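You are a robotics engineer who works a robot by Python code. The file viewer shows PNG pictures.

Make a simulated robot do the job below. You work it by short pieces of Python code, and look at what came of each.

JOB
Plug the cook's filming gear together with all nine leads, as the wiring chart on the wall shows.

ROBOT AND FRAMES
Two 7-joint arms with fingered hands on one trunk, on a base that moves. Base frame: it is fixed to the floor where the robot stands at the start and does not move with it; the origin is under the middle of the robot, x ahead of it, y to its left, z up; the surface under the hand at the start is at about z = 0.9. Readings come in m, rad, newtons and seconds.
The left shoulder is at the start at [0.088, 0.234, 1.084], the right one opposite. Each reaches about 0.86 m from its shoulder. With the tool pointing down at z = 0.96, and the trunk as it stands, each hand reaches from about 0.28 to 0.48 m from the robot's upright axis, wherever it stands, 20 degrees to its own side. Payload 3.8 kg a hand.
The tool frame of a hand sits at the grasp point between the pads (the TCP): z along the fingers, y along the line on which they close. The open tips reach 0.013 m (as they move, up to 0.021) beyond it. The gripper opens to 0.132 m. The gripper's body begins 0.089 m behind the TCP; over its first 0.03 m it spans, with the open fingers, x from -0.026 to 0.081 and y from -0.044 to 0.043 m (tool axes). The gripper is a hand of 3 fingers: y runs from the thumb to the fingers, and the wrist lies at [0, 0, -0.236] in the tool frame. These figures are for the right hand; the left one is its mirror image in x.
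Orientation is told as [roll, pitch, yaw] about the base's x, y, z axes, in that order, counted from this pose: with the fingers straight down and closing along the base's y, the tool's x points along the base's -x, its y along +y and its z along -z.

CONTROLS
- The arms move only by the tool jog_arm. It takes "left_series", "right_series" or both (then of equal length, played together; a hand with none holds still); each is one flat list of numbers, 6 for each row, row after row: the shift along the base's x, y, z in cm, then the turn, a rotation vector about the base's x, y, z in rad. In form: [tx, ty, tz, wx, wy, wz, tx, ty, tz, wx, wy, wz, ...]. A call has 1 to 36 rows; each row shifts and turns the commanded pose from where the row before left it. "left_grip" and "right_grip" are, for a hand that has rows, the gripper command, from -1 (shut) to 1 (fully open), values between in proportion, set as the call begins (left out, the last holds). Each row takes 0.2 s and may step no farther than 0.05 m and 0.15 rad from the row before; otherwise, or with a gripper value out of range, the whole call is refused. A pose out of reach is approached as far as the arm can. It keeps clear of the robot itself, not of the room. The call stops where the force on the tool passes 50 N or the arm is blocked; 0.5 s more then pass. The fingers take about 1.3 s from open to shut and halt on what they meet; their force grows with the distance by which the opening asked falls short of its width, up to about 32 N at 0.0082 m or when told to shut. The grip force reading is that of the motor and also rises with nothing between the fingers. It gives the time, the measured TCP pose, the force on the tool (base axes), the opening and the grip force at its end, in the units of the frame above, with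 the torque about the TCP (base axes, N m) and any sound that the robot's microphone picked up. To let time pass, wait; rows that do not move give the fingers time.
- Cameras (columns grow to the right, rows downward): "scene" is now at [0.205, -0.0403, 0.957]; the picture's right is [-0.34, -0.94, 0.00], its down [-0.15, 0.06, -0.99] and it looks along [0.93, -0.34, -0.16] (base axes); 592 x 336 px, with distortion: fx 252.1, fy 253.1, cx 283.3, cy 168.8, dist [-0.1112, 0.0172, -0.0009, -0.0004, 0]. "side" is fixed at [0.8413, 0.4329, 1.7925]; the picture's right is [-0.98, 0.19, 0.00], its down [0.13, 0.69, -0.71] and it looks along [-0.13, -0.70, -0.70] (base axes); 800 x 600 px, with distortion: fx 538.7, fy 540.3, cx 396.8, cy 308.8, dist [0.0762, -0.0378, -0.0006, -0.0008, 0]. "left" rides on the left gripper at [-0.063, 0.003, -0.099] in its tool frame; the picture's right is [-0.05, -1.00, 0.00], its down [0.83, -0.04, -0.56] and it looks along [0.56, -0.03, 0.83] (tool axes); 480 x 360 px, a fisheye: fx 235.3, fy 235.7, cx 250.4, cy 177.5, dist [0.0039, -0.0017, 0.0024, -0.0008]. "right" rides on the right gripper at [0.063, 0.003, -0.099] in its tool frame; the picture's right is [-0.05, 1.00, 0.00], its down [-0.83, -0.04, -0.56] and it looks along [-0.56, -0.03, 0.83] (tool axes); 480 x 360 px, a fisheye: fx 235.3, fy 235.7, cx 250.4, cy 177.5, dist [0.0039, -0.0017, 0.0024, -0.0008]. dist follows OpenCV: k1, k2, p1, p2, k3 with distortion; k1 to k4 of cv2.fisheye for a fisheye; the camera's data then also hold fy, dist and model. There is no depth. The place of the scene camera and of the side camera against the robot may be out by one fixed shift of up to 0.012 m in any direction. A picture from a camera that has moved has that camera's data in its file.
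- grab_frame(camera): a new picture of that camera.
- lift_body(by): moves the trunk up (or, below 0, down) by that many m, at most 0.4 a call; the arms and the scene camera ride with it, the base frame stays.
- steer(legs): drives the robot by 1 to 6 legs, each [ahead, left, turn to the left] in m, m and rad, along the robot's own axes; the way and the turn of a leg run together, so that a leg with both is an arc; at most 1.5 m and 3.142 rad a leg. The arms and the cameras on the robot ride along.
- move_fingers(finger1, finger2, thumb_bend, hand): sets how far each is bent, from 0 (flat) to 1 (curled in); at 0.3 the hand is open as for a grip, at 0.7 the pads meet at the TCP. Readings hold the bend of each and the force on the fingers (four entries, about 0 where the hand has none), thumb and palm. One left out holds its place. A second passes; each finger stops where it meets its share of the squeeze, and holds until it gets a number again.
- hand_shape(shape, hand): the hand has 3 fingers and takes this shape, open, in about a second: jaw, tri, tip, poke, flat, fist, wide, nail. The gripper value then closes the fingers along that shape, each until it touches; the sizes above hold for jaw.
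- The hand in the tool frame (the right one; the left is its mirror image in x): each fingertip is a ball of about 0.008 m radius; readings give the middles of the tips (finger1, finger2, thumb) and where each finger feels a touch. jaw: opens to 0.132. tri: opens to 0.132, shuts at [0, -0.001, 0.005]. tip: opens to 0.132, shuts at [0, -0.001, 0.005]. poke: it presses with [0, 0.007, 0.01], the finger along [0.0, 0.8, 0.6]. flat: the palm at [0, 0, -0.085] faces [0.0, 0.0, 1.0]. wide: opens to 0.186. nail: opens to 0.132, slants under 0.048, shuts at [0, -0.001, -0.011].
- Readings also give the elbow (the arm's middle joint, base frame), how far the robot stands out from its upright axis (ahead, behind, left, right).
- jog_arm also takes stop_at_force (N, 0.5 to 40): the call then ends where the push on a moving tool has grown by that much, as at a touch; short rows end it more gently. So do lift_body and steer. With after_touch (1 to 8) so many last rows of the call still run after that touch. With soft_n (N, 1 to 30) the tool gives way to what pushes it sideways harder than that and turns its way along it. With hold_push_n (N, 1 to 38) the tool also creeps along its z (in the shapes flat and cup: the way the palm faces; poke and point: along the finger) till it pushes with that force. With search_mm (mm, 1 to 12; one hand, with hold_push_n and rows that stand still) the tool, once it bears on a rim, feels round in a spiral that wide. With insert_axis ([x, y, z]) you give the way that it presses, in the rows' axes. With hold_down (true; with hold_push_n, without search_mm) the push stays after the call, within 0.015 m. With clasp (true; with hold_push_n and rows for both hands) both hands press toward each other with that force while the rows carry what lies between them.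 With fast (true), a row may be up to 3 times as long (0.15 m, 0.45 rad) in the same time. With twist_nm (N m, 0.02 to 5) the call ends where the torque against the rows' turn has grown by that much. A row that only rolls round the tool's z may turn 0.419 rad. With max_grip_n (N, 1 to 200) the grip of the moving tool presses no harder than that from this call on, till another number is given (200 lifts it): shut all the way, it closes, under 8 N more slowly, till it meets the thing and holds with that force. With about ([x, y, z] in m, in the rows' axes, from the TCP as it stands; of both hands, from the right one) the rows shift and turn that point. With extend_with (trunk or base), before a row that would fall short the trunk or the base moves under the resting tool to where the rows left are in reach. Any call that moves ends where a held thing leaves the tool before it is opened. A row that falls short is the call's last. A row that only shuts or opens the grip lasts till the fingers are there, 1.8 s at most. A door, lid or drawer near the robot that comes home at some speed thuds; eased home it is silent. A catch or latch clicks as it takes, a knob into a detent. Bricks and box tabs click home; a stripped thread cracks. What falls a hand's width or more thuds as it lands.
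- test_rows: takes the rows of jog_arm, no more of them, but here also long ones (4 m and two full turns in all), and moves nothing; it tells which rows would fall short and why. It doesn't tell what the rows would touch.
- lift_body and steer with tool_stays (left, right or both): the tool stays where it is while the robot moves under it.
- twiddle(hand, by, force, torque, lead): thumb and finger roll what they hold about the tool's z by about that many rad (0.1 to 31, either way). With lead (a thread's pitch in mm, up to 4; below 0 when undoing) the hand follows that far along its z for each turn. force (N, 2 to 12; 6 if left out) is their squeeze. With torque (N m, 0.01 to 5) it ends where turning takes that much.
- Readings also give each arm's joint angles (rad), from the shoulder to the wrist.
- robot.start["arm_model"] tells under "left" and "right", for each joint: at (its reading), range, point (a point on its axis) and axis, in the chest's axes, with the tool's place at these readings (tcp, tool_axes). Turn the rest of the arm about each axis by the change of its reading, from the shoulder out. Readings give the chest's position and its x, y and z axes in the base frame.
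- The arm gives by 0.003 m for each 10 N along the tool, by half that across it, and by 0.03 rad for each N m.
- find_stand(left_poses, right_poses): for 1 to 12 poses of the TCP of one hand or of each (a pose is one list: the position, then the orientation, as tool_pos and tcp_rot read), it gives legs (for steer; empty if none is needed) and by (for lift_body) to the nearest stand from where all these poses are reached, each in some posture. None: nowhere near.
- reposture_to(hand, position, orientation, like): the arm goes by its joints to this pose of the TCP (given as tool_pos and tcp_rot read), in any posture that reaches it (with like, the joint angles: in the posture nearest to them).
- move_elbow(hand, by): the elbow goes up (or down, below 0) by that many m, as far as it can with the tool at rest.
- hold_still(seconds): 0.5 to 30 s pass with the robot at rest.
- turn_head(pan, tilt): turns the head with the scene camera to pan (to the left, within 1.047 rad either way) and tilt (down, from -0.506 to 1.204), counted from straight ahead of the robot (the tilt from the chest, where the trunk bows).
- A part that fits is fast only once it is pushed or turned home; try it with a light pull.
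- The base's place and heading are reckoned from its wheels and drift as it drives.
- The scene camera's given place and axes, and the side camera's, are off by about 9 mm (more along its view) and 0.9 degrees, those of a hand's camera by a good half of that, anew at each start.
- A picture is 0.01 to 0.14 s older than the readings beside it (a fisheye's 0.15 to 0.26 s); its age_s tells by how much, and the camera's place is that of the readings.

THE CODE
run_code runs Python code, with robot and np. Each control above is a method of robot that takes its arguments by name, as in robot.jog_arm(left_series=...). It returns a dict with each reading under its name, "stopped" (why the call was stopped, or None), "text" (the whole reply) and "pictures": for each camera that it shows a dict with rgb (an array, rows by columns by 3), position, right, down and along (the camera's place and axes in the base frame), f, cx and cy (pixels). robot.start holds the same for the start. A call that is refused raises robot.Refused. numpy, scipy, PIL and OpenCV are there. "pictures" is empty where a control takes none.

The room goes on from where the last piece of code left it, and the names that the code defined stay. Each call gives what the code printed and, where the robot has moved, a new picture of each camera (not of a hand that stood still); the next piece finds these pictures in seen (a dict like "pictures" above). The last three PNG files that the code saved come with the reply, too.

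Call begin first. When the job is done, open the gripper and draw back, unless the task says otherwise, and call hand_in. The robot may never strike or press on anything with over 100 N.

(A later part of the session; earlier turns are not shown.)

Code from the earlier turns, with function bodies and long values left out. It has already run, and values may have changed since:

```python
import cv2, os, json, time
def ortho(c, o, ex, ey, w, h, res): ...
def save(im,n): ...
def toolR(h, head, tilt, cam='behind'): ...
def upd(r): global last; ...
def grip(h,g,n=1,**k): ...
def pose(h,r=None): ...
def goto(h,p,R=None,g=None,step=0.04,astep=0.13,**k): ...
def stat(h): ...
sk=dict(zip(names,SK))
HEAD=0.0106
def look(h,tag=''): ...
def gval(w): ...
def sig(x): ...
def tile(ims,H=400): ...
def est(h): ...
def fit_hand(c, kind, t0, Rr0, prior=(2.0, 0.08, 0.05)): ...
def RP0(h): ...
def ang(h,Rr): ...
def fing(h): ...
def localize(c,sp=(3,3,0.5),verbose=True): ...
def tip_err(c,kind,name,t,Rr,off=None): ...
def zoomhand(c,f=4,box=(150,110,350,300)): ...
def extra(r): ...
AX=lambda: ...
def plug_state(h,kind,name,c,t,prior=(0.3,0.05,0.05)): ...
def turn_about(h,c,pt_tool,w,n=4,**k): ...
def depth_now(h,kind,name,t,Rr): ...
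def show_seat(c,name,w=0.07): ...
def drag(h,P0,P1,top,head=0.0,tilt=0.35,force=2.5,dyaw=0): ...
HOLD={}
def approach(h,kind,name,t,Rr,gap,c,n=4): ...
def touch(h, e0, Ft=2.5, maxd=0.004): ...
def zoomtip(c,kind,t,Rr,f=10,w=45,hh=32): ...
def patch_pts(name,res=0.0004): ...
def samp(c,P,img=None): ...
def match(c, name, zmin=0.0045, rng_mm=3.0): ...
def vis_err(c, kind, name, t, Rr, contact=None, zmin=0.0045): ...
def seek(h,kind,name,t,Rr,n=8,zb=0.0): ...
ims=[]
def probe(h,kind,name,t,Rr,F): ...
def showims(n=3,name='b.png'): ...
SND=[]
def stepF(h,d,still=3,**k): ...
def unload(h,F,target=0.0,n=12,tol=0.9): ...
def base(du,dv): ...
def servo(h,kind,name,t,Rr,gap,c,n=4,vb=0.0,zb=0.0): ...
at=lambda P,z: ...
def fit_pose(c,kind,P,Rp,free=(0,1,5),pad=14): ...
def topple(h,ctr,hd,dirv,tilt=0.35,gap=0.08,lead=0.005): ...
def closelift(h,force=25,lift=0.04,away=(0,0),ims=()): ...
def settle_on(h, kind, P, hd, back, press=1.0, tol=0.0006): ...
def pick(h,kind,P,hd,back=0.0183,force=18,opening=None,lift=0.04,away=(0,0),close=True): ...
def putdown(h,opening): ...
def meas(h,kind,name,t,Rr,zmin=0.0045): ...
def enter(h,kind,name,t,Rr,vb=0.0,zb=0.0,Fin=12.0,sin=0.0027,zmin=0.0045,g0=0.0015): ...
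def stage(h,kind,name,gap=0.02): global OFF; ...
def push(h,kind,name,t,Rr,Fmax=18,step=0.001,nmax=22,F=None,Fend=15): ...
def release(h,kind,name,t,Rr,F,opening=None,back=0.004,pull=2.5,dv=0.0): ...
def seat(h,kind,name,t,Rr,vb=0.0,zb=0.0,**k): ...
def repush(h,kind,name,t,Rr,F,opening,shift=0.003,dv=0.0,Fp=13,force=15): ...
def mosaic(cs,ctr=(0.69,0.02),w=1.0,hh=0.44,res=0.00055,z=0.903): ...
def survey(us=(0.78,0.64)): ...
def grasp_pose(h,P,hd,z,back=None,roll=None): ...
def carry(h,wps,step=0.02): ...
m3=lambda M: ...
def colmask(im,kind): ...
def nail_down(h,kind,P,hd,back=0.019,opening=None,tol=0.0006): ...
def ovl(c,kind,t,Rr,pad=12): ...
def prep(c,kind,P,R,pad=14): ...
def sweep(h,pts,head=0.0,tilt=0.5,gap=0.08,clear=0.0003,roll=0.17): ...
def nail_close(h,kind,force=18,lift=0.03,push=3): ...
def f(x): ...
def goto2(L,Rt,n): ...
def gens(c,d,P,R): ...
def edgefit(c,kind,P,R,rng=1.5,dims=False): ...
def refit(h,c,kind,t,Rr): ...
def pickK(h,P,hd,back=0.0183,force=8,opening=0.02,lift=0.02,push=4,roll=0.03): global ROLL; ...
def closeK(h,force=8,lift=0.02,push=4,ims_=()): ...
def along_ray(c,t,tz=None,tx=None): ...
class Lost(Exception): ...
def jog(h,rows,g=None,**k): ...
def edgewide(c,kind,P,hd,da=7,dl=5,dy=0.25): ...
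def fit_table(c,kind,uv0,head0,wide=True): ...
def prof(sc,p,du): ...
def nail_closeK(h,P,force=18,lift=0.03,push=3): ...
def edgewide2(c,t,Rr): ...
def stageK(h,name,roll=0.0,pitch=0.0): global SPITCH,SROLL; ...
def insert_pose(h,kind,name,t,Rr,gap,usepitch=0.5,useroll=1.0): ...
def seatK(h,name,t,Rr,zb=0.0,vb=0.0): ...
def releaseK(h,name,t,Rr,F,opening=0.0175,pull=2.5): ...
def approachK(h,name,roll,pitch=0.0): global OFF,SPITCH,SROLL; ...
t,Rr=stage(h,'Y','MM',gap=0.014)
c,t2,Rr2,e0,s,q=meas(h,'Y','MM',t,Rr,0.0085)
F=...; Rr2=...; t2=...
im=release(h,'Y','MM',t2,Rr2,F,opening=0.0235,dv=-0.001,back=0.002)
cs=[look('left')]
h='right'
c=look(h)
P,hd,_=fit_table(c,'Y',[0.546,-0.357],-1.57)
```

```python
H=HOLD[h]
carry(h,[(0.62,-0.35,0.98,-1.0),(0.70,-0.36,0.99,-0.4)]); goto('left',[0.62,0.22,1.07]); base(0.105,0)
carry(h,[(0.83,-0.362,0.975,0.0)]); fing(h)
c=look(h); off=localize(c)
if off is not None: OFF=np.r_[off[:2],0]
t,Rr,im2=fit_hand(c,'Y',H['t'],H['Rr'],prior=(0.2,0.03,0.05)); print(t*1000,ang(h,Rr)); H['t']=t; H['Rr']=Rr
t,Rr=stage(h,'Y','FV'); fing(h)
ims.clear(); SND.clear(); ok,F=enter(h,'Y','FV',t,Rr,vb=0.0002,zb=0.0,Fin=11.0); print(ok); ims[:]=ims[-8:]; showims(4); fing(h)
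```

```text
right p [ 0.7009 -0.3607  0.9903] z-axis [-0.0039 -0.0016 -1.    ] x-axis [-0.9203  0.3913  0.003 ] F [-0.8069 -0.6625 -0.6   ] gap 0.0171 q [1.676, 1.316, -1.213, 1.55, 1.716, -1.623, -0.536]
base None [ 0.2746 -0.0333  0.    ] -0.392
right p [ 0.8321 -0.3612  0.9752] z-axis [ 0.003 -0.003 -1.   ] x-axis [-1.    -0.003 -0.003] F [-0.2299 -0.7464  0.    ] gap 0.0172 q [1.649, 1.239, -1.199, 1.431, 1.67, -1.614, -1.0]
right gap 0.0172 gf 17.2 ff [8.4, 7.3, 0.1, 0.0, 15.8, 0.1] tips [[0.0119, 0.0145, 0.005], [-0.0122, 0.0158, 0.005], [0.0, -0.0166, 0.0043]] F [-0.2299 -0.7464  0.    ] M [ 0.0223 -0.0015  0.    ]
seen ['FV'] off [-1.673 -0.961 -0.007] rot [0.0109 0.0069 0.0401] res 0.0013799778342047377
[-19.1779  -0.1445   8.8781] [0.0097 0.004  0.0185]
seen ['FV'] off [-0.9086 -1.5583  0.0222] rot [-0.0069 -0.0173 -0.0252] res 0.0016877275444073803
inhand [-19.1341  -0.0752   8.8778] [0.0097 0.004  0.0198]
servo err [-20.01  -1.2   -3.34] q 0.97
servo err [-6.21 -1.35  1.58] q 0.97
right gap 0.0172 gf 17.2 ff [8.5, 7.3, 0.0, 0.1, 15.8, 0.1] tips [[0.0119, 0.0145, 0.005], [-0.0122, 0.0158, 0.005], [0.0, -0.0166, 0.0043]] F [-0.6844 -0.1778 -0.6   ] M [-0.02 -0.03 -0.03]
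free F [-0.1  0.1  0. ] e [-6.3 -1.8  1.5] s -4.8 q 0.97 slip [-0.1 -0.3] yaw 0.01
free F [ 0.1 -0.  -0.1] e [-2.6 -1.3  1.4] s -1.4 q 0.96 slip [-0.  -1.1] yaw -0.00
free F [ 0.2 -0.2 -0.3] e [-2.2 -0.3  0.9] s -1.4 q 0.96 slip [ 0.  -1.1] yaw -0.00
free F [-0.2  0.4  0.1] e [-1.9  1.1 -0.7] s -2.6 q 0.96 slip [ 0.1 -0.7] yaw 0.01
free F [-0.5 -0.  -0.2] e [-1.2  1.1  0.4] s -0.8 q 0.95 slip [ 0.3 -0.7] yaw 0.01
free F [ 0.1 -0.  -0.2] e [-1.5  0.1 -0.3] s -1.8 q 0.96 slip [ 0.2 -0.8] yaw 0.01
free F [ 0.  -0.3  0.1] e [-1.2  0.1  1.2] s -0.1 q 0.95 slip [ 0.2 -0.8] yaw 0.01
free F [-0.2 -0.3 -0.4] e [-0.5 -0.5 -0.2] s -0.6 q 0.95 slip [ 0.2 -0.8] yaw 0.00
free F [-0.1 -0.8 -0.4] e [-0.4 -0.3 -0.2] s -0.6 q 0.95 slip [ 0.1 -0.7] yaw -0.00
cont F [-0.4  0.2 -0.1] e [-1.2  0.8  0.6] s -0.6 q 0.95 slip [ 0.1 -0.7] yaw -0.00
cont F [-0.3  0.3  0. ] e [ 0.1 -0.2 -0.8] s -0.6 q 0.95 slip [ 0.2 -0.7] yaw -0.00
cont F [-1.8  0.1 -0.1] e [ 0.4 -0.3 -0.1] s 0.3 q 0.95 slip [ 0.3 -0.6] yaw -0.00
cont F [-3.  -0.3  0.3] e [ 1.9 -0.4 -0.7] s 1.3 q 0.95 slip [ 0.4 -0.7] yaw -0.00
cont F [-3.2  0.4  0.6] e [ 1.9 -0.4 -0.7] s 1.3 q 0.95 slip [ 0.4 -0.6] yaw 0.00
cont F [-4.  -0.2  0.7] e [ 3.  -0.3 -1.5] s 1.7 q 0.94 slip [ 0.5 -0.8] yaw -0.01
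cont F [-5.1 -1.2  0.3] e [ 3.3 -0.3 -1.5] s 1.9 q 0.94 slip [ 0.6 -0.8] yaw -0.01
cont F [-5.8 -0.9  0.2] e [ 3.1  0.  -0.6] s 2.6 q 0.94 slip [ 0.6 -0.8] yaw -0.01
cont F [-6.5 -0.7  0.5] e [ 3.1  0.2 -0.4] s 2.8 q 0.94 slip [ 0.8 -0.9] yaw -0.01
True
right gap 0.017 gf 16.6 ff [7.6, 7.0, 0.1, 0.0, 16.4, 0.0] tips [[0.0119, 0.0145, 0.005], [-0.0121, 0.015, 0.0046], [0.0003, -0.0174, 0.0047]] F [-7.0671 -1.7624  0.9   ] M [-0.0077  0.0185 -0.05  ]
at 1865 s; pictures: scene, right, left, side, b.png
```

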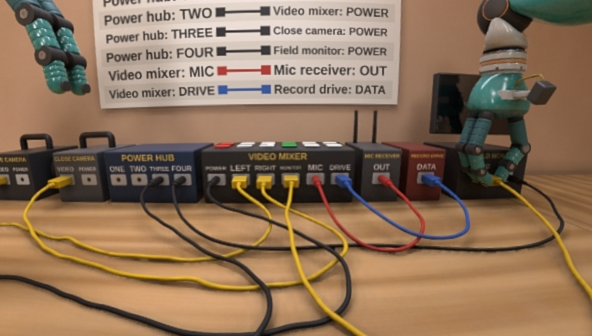

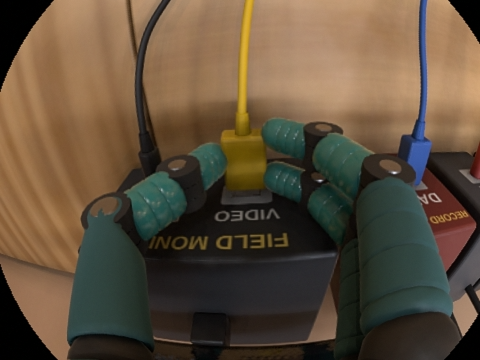

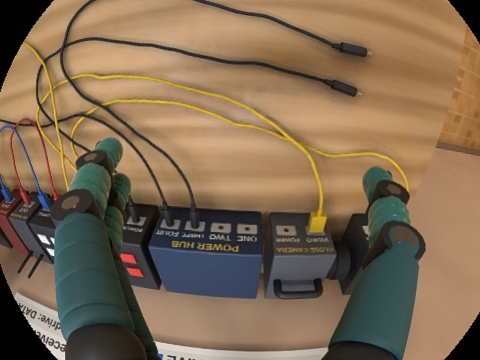

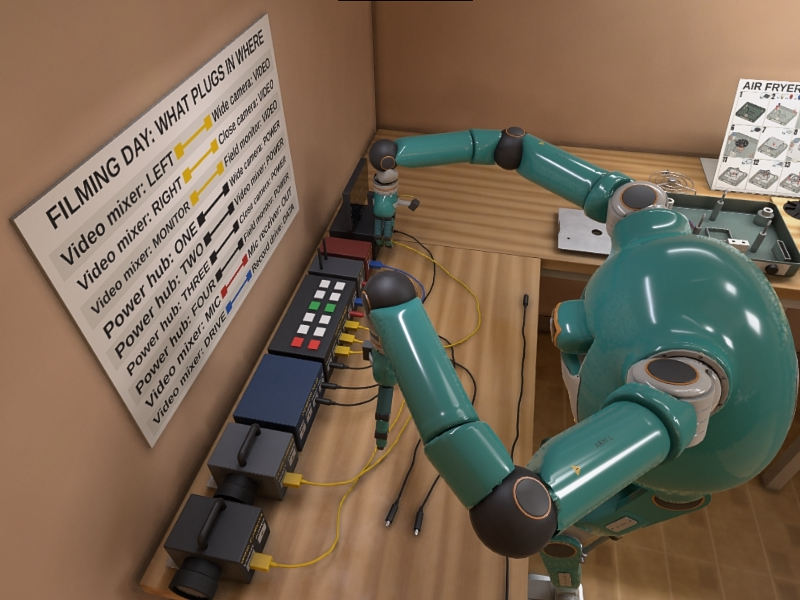

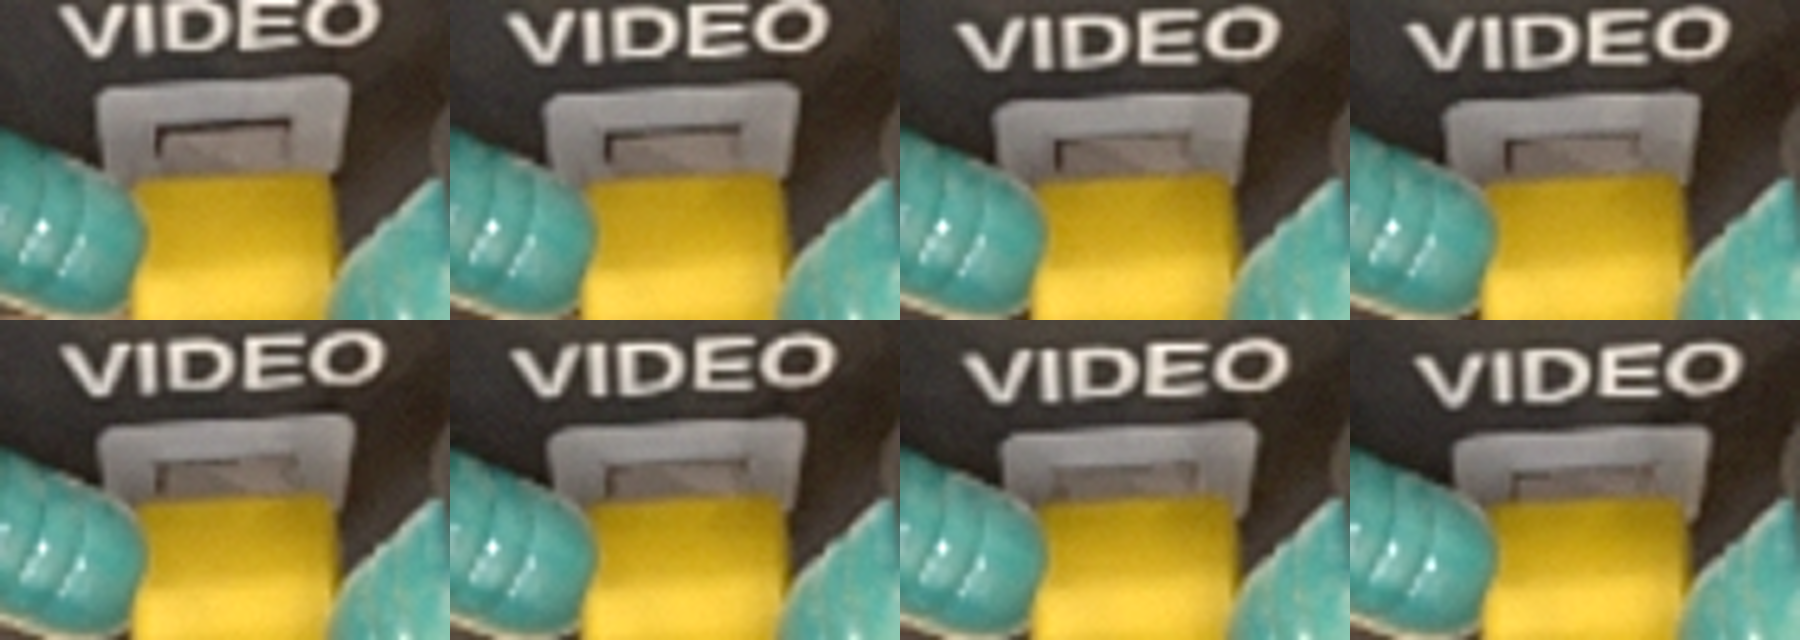

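```python
F=push(h,'Y','FV',t,Rr,F=F,Fmax=15,Fend=12,nmax=16)
c,t2,Rr2,e0,s,q=meas(h,'Y','FV',t,Rr,0.0085); print('after push e',e0*1000,'s',s*1000,q,(t2-t)*1000); fing(h)
if s>0.005:
    t2,Rr2,F=repush(h,'Y','FV',t2,Rr2,F,opening=0.026,shift=0.003,Fp=15.5)
c=look(h); save(tile([zoomhand(c),ovl(c,'Y',t2,Rr2)],700),'a.png'); print(SND)
```

```text
tip [5.7 2.1 0.7] F [-8.7 -1.3  0.9] M [-0.    0.05 -0.08] ff [7.8, 7.1] 16.5
tip [5.7 2.  0.6] F [-9.4 -1.4  0.8] M [-0.02  0.04 -0.04] ff [7.8, 7.2] 16.4
tip [ 6.8 -0.2  0.5] F [-11.8  -0.1   1.4] M [-0.01  0.02 -0.04] ff [7.9, 7.6] 16.1
tip [ 7.2 -0.2  0.7] F [-12.7   0.1   0.6] M [ 0.02  0.08 -0.06] ff [8.0, 8.2] 16.1
tip [7.6 1.8 0.2] F [-11.9   0.2   0.3] M [0.05 0.   0.08] ff [7.9, 10.6] 16.0
tip [7.8 2.  0.1] F [-13.   -0.6   0.2] M [ 0.02 -0.02  0.08] ff [7.7, 11.5] 16.6
    ['heard: snap']
tip [ 8.7  1.4 -1.4] F [-15.6  -1.1   1.6] M [ 0.02 -0.09  0.19] ff [7.7, 14.9] 16.9
after push e [ 7.8419  0.4158 -0.6662] s 7.3101476192112305 0.9459686279296875 [ 1.1844 -0.79    0.0049]
right gap 0.0175 gf 16.6 ff [7.7, 14.8, 0.0, 0.0, 16.9, 0.1] tips [[0.0119, 0.0145, 0.005], [-0.0121, 0.015, 0.0046], [0.0003, -0.0174, 0.0047]] F [-16.1754  -1.2349   2.6   ] M [ 0.0532 -0.0753  0.17  ]
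unloaded F [ 0.5 -0.4  0.9]
open F [-0.0434  0.1335  0.05  ]
right gap 0.0257 gf 0.1 ff [0.1, 0.0, 0.1, 0.1, 0.1, 0.0] tips [[0.0123, 0.021, 0.0048], [-0.0111, 0.0208, 0.005], [-0.0004, -0.0208, 0.0047]] F [-0.0151 -0.2231 -0.1   ] M [ 0.0446 -0.003   0.    ]
inhand [-21.7451  -0.8482   8.892 ]
tip [ 7.  1. -1.] F [-5.1  1.5 -0.2] M [0.02 0.01 0.04] ff [8.3, 7.6] 12.3
tip [ 7.1  1.2 -1.1] F [-5.9  0.9 -0.2] M [0.02 0.03 0.06] ff [7.7, 7.3] 12.9
tip [ 7.  -0.4 -0.5] F [-8.1  0.2  0.1] M [-0.01  0.05  0.03] ff [8.7, 7.1] 13.1
tip [ 7.2 -0.4 -0.5] F [-10.4   0.7   0.4] M [0.   0.08 0.01] ff [9.9, 7.1] 13.4
tip [7.1 0.3 0.6] F [-12.5   1.5  -0.2] M [0.01 0.09 0.1 ] ff [11.7, 7.5] 13.1
tip [7.3 0.5 0.5] F [-15.    0.6   0.6] M [0.   0.1  0.05] ff [12.9, 7.1] 13.3
tip [7.5 0.2 0.2] F [-19.7   1.2   0.6] M [0.03 0.15 0.13] ff [16.1, 7.2] 14.5
after repush s 7.3
[]
at 1885 s; pictures: scene, side, a.png
```

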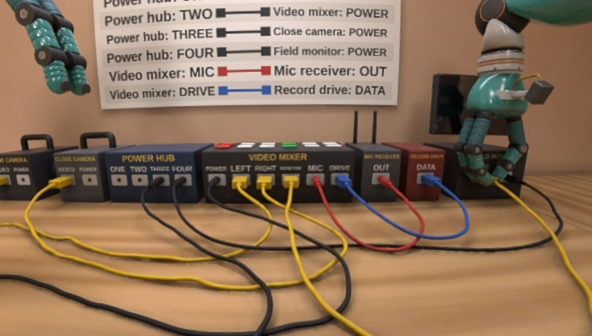

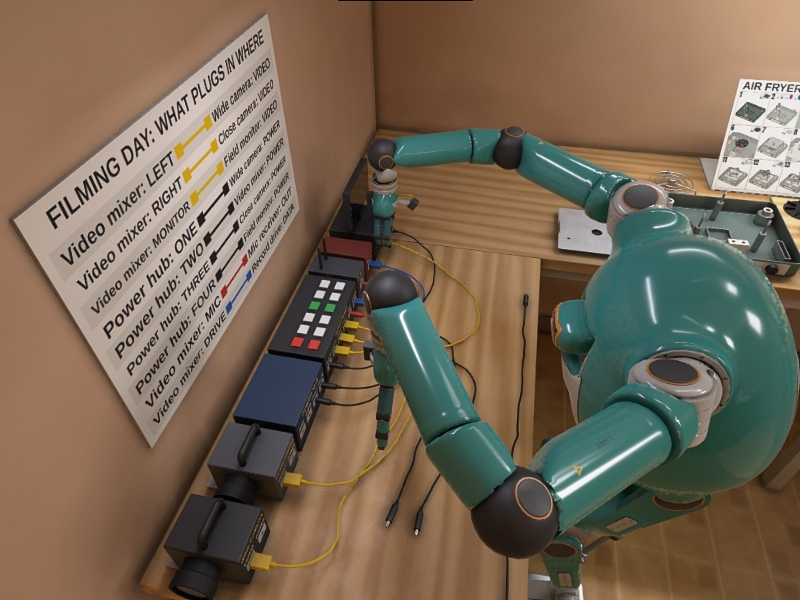

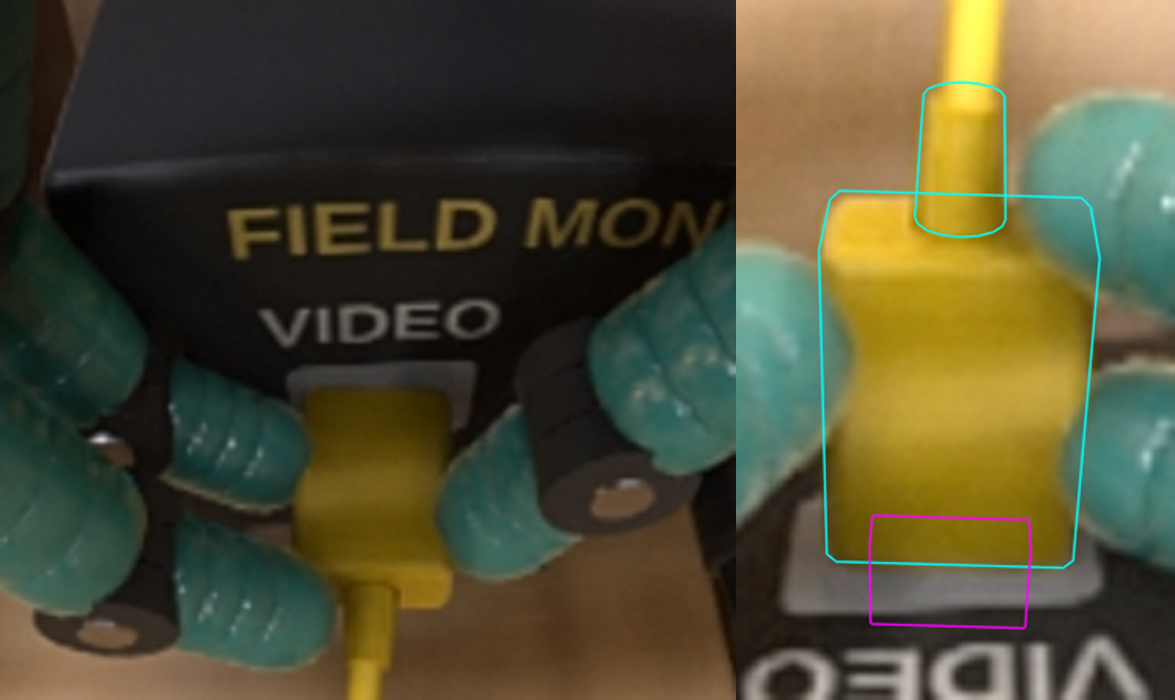

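```python
F=unload(h,F,0); grip(h,gval(0.027)); c=look(h); t3,Rr3=refit(h,c,'Y',t2,Rr2); print(t3*1000,ang(h,Rr3))
for i in range(3):
    d=abs(t3[0])-0.0196
    if abs(d)<0.0005 and abs(t3[1]-0.018*ang(h,Rr3)[2])<0.001: break
    F=stepF(h,[d,0.6*(t3[1]-0.018*ang(h,Rr3)[2]),0]); c=look(h); t3,Rr3=refit(h,c,'Y',t3-Rr3[:,0]*d,Rr3); t3,Rr3=refit(h,c,'Y',t3,Rr3); print(t3*1000,ang(h,Rr3),F)
grip(h,-1,max_grip_n=15); F=stepF(h,[0,0,0]); print(F)
c,t3,Rr3,e0,s,q=meas(h,'Y','FV',t3,Rr3,0.0085); print('s',s*1000,ang(h,Rr3))
F=push(h,'Y','FV',t3,Rr3,Fmax=14,step=0.0012,nmax=9,F=F)
c,t2,Rr2,e0,s,q=meas(h,'Y','FV',t3,Rr3,0.0085); print('s',s*1000,ang(h,Rr2)); save(tile([zoomhand(c),ovl(c,'Y',t2,Rr2)],700),'a.png')
```

```text
unloaded F [0.4 0.5 0.1]
[-22.0137   0.1272   8.9081] [ 0.0093  0.0049 -0.0727]
[-20.0603  -0.9499   8.8965] [ 0.0093  0.0049 -0.0737] [-0.1633 -0.0231 -0.2   ]
[-1.0955  0.7319 -0.21  ]
s 7.585464160171605 [ 0.0093  0.0049 -0.0701]
tip [7.2 0.9 1.4] F [-2.5 -0.6  0.4] M [0.02 0.06 0.03] ff [6.3, 6.2] 13.4
tip [7.4 0.7 1.4] F [-5.1  0.3 -0. ] M [-0.01  0.06  0.05] ff [7.3, 6.4] 13.4
tip [7.6 0.9 1.2] F [-7.6 -0.9  0.2] M [0.01 0.01 0.  ] ff [7.7, 6.1] 14.2
tip [6.9 0.9 1.4] F [-10.3   0.4   0.1] M [-0.02  0.07  0.04] ff [9.0, 6.3] 14.0
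tip [7.3 0.8 1.6] F [-14.3  -0.1   0.5] M [0.02 0.12 0.02] ff [9.9, 6.2] 14.9
s 7.739647028340733 [ 0.0093  0.0049 -0.0707]
at 1904 s; pictures: scene, side, a.png
```

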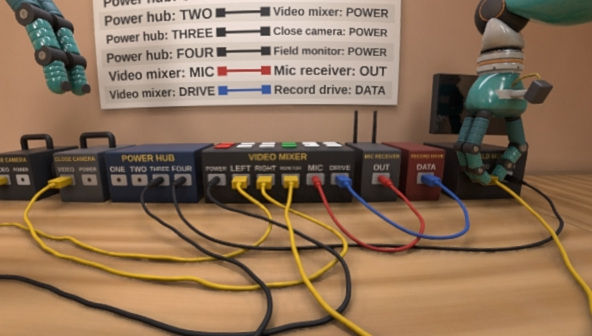

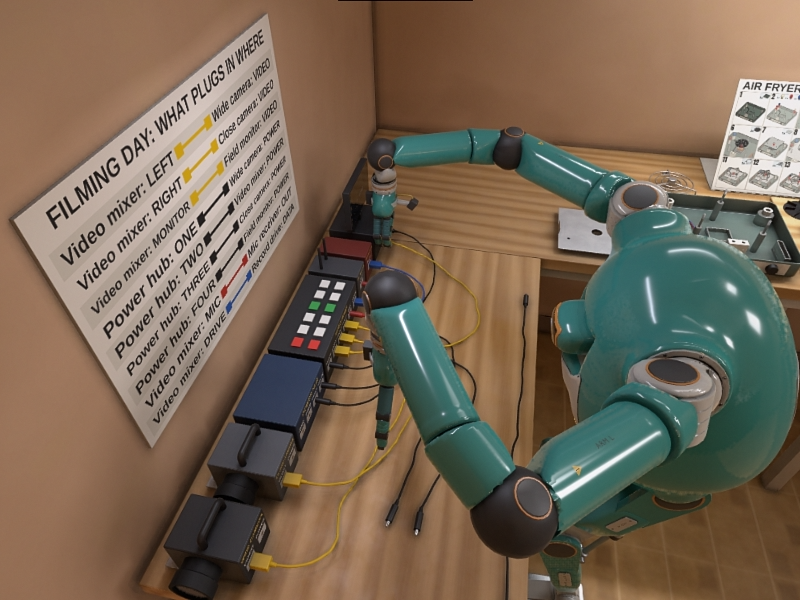

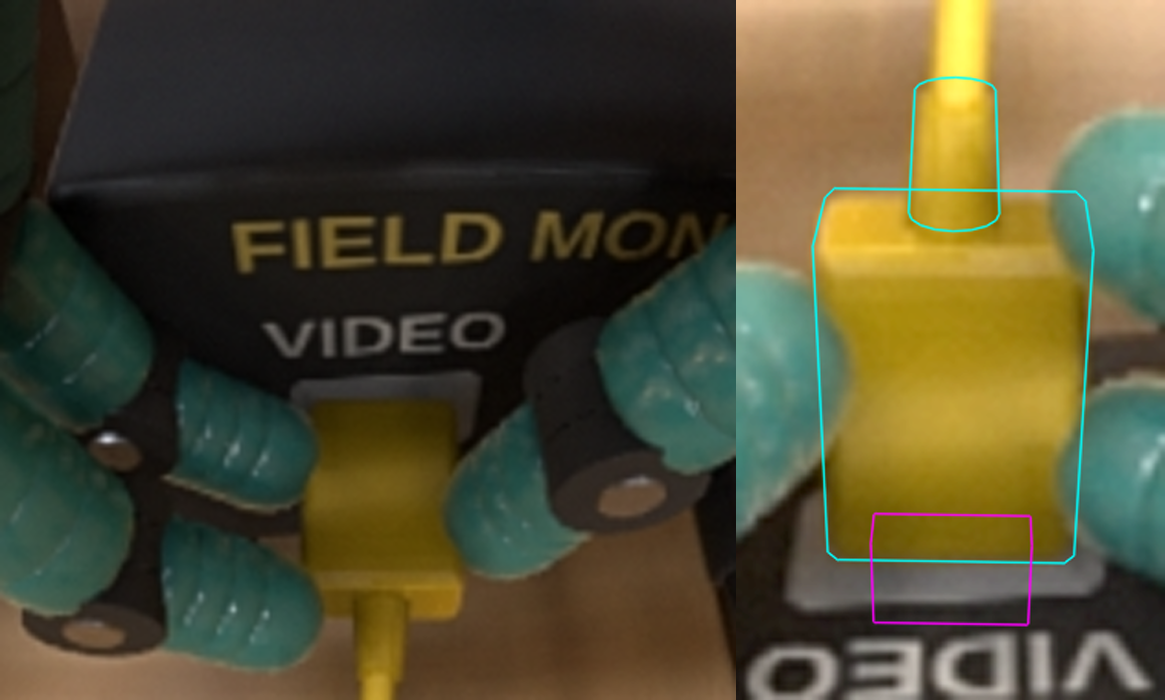

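```python
def wyaw(c,Rr): a=c['R']@Rr[:,0]; return np.arctan2(a[1],a[0])-HEAD
def straighten(h,kind,name,t,Rr,F,Fx=7,n=8,tol=0.015):
    for i in range(n):
        c,t,Rr,e0,s,q=meas(h,kind,name,t,Rr,0.0085); y=wyaw(c,Rr); print('yaw %.3f s %.1f'%(y,s*1000),'F',np.round(F,1),'t',np.round(t*1000,1))
        if abs(y)<tol or abs(F[1])>6: break
        F=stepF(h,[np.clip((F[0]+Fx)*0.00025,-0.001,0.001),np.clip(y*0.018,-0.0008,0.0008),0],still=2)
    return t,Rr,F
t2,Rr2,F=straighten(h,'Y','FV',t2,Rr2,F)
F=push(h,'Y','FV',t2,Rr2,Fmax=14,step=0.0012,nmax=7,F=F)
c,t2,Rr2,e0,s,q=meas(h,'Y','FV',t2,Rr2,0.0085); print('s',s*1000,wyaw(c,Rr2)); save(tile([zoomhand(c),ovl(c,'Y',t2,Rr2)],700),'a.png')
```

```text
yaw -0.089 s 7.8 F [-14.3  -0.1   0.5] t [-19.4  -1.2   8.9]
yaw -0.083 s 7.9 F [-13.2   0.7  -0.4] t [-19.5  -1.    8.9]
yaw -0.070 s 7.9 F [-11.4   1.6  -0.4] t [-19.5  -0.7   8.9]
yaw -0.069 s 7.9 F [-8.5  1.5  0.2] t [-19.6  -0.6   8.9]
yaw -0.070 s 7.9 F [-8.7  2.2  0.2] t [-19.6  -0.6   8.9]
yaw -0.068 s 7.8 F [-6.1  2.8 -0.1] t [-20.   -0.1   8.9]
yaw -0.055 s 8.0 F [-7.4  4.   0.4] t [-19.8   0.1   8.9]
yaw -0.054 s 8.0 F [-7.8  3.8  0.1] t [-19.8   0.1   8.9]
tip [ 6.5 -0.6 -0.2] F [-8.   5.3  0.7] M [0.07 0.06 0.16] ff [10.0, 8.6] 11.2
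tip [ 7.3 -0.4  0.4] F [-12.7   5.5   0.6] M [0.07 0.06 0.15] ff [10.4, 8.6] 11.8
tip [ 7.4 -0.4  0.5] F [-13.3   3.7  -0.2] M [0.1  0.06 0.16] ff [10.0, 8.7] 12.2
tip [ 7.7 -0.2  0.5] F [-15.2   3.    0.6] M [0.08 0.05 0.18] ff [9.8, 8.7] 13.0
s 8.338585811561712 -0.03035719842549519
at 1917 s; pictures: scene, side, a.png
```

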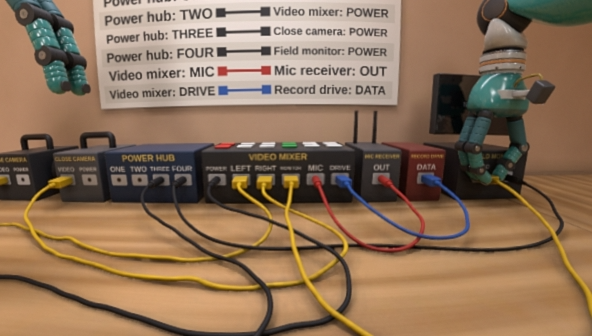

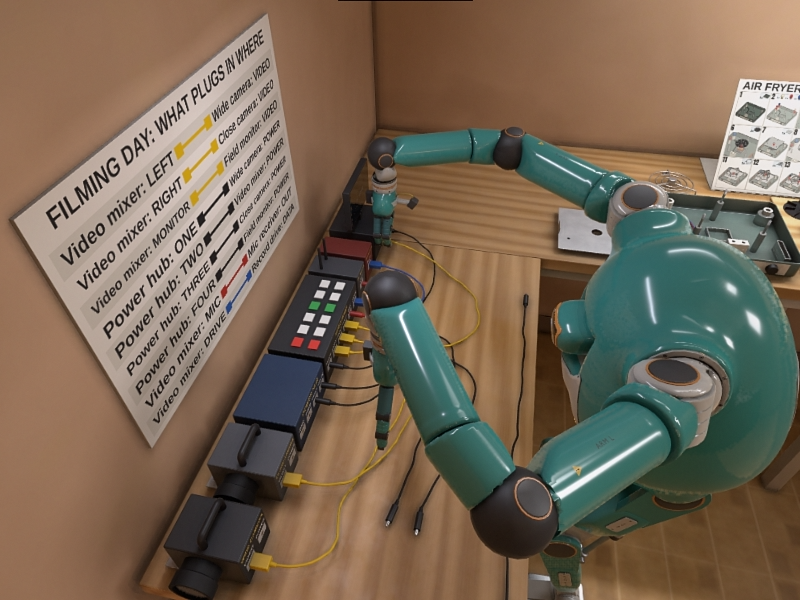

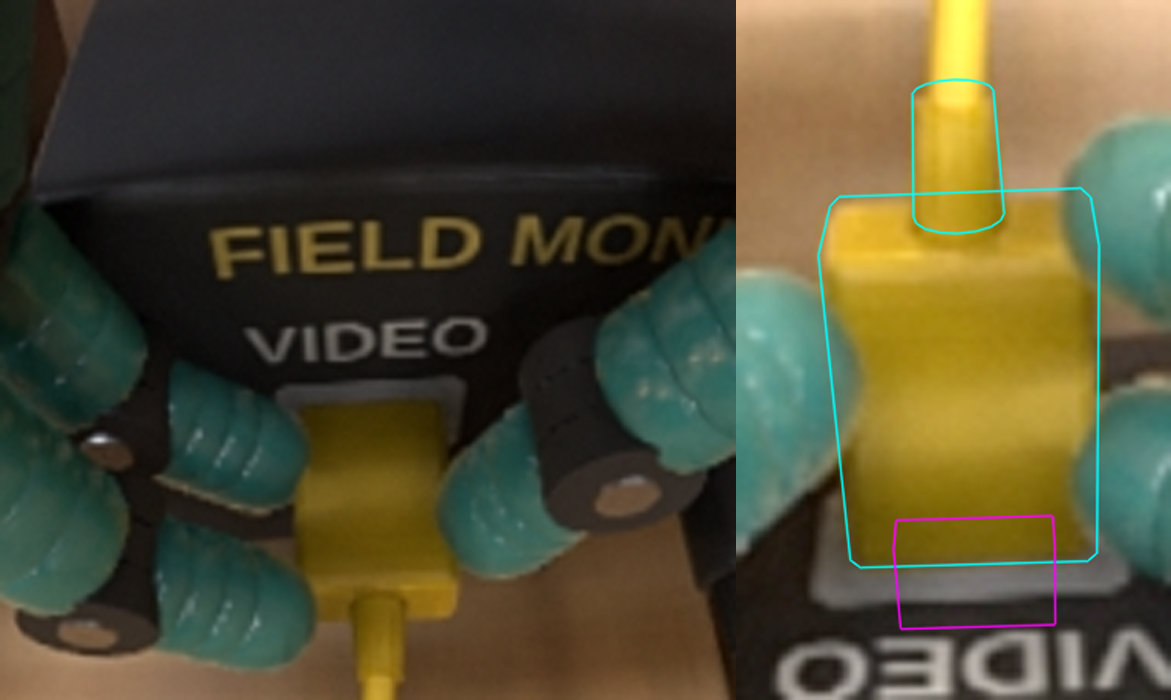

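```python
t2,Rr2,F=straighten(h,'Y','FV',t2,Rr2,F,Fx=13,n=4,tol=0.012)
F=push(h,'Y','FV',t2,Rr2,Fmax=15,step=0.001,nmax=3,F=F)
c,t2,Rr2,e0,s,q=meas(h,'Y','FV',t2,Rr2,0.0085); print('s',s*1000,wyaw(c,Rr2))
im=release(h,'Y','FV',t2,Rr2,F,opening=0.028); save(im,'a.png')
```

```text
yaw -0.030 s 8.3 F [-15.2   3.    0.6] t [-19.1   0.5   8.9]
yaw -0.026 s 8.5 F [-11.9   3.8   0.1] t [-19.2   0.6   8.9]
yaw -0.026 s 8.5 F [-13.1   3.8   0.1] t [-19.    0.5   8.9]
yaw -0.026 s 8.5 F [-12.8   4.2   0.1] t [-19.    0.5   8.9]
tip [7.9 0.2 1.5] F [-15.    4.2   0.3] M [0.07 0.08 0.2 ] ff [9.6, 9.2] 11.7
s 8.666710548328023 -0.013882384108598862
unloaded F [2.6 1.3 0.1]
pulled: s 8.1
unloaded F [0.7 1.  0.7]
right gap 0.0267 gf 0.0 ff [0.0, 0.1, 0.0, 0.0, 0.0, 0.1] tips [[0.0122, 0.0224, 0.0058], [-0.0118, 0.021, 0.0052], [0.0, -0.0214, 0.004]] F [-0.1074 -0.2617 -0.1   ] M [-0.05   -0.0101  0.    ]
released: e [ 6.9 -0.   1. ] s 7.7 q 0.95
at 1936 s; pictures: scene, right, side, a.png
```

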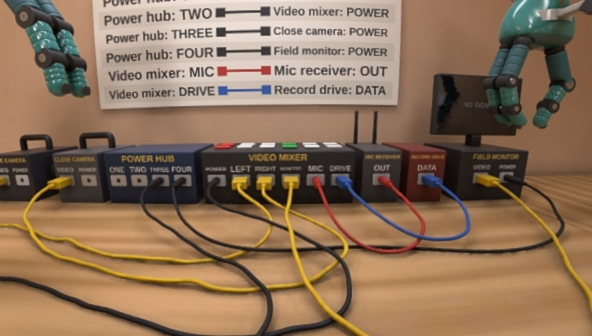

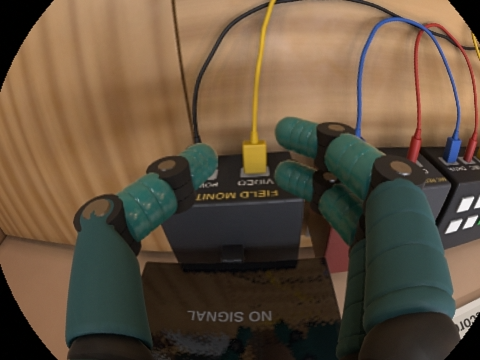

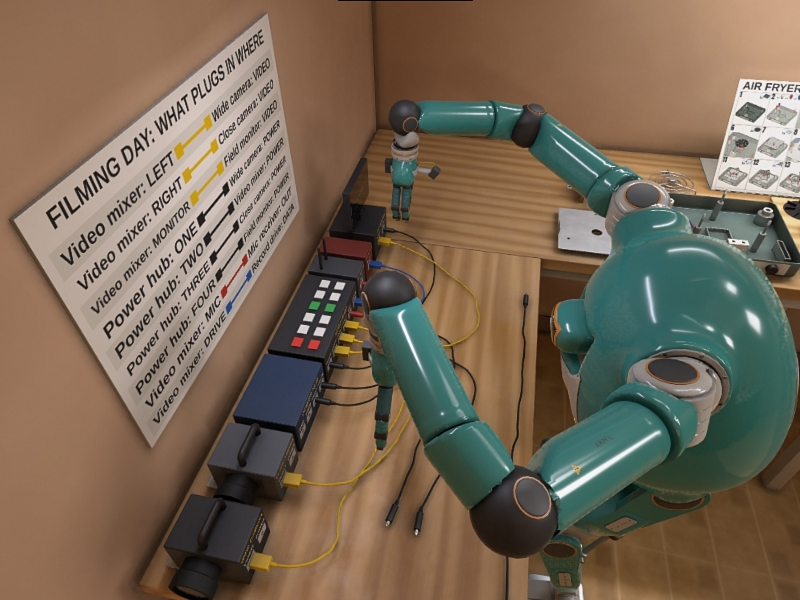

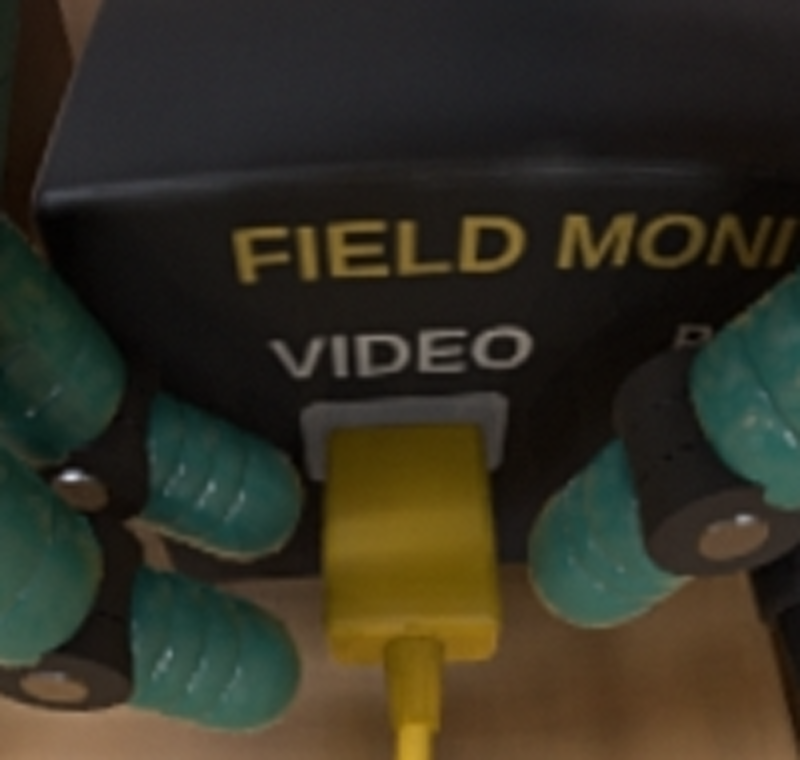

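```python
h='right'
goto(h,[0.76,-0.37,1.03],toolR(h,-1.5,0),g=gval(0.06)); goto(h,[0.78,-0.385,1.02],toolR(h,-3.1,0)); stat(h)
def topshot(h,names,z=0.975,du=0.0):
    v=np.mean([sk[n][1] for n in names]); u=np.mean([sk[n][0] for n in names]); sg=-1 if h=='right' else 1
    goto(h,[u-0.066+du-OFF[0],v,z+0.03],toolR(h,sg*3.13,0)); goto(h,[u-0.066+du-OFF[0],v,z],step=0.015,stop_at_force=4); c=look(h); out=[]
    for n in names:
        S=sk[n]-OFF; im=ortho(c,[S[0]+0.012,S[1]+0.022,S[2]+0.0045],[0,-1,0],[-1,0,0],0.044,0.06,0.0001).astype(np.float32)
        im=np.clip((im/np.percentile(im,99.5))**0.7*255,0,255).astype(np.uint8).copy(); cv2.putText(im,'%s du%.0f'%(n,(c['position'][0]-S[0])*1000),(5,590),0,0.7,(255,255,255),2); out.append(im)
    goto(h,pose(h)[0]+[0,0,0.03]); return out
T={}
for names in (['FV','FP'],['ROUT','DATA']):
    for n,im in zip(names,topshot(h,names)): T[n]=im
save(np.hstack([T[n] for n in ['ROUT','DATA','FV','FP']]),'a.png')
```

```text
right p [ 0.7815 -0.3852  1.0225] z-axis [-0.0022  0.0039 -1.    ] x-axis [ 0.9991  0.0414 -0.002 ] F [-0.1845 -0.0771 -0.6   ] gap 0.0597 q [1.772, 1.435, -1.302, 1.618, 1.801, -1.625, 2.128]
at 1951 s; pictures: scene, right, side, a.png
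```

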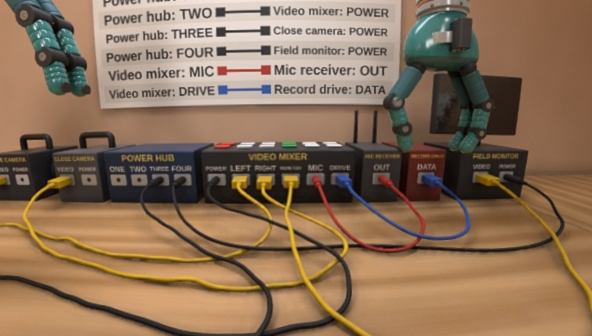

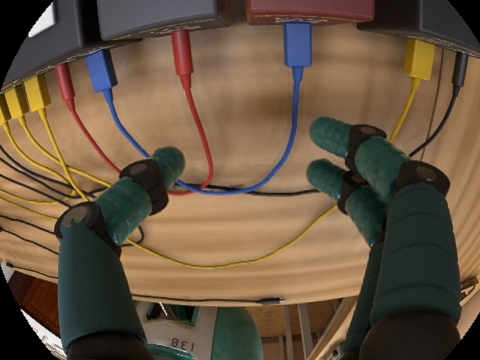

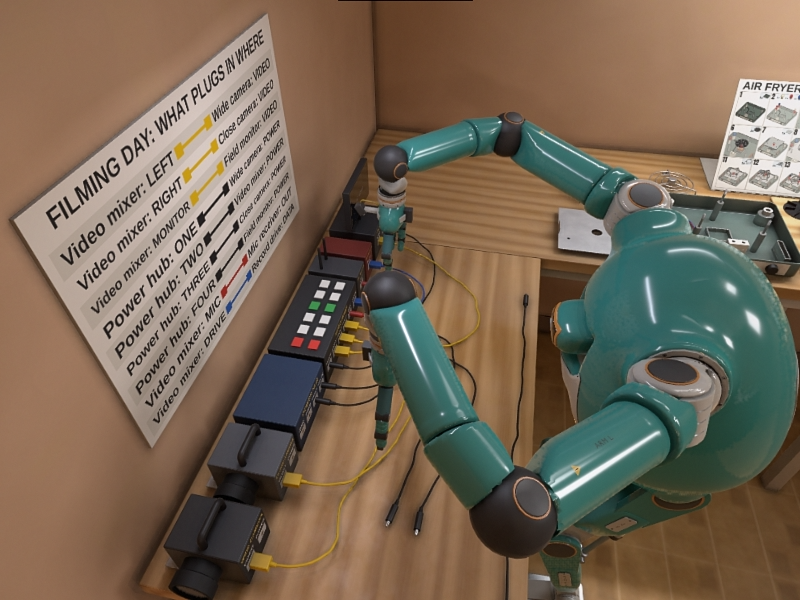

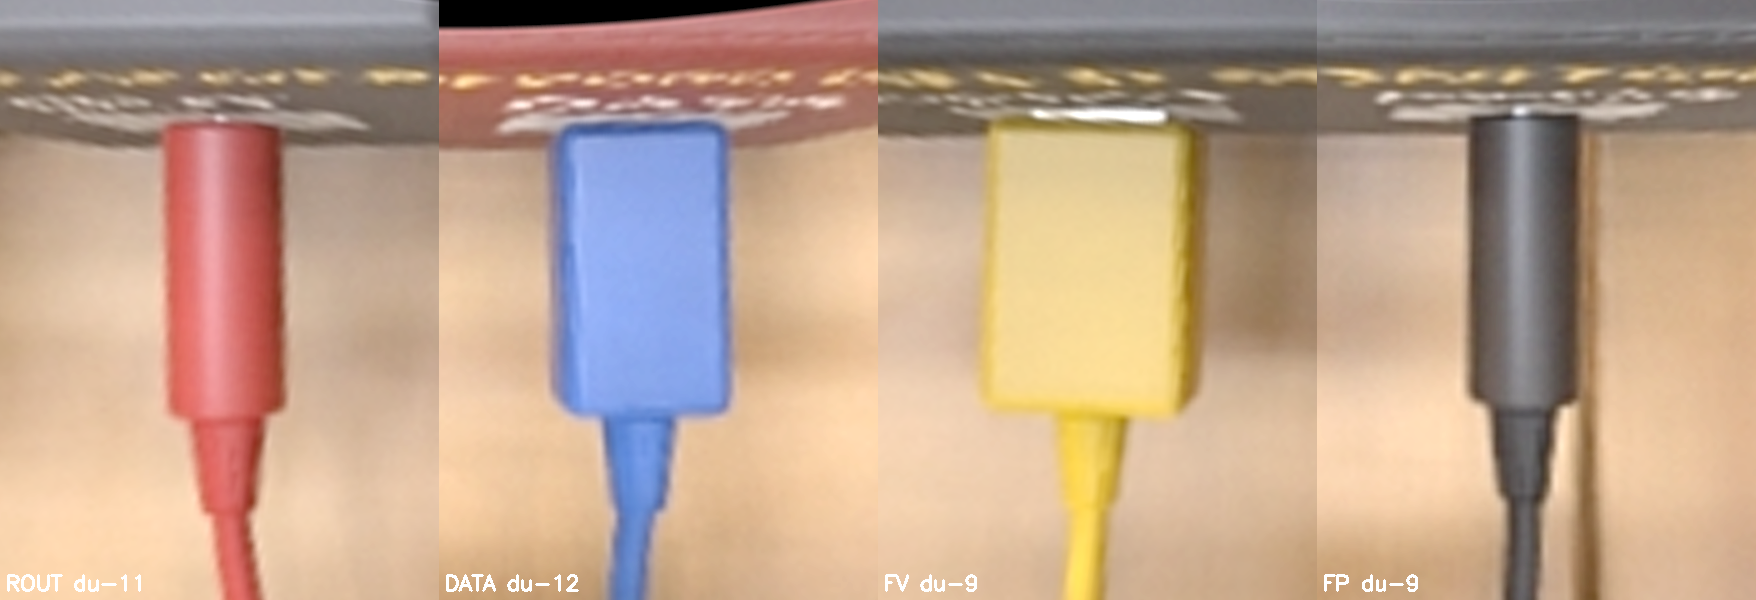

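```python
goto('left',[0.66,0.36,1.07])
for names in (['MD','MMIC'],['MM','MR'],['ML','MP']):
    for n,im in zip(names,topshot(h,names,du=0.004)): T[n]=im
stat(h)
save(np.hstack([T[n] for n in ['MP','ML','MR','MM']]),'a.png'); save(np.hstack([T[n] for n in ['MMIC','MD']]),'b.png')
```

```text
right p [0.832  0.0446 1.0046] z-axis [ 0.002 -0.002 -1.   ] x-axis [0.9999 0.0134 0.002 ] F [ 0.5233 -0.2148 -0.1   ] gap 0.0596 q [2.044, 0.255, -1.339, 0.787, 1.73, -1.637, 2.532]
at 1963 s; pictures: scene, right, left, side, a.png, b.png
```

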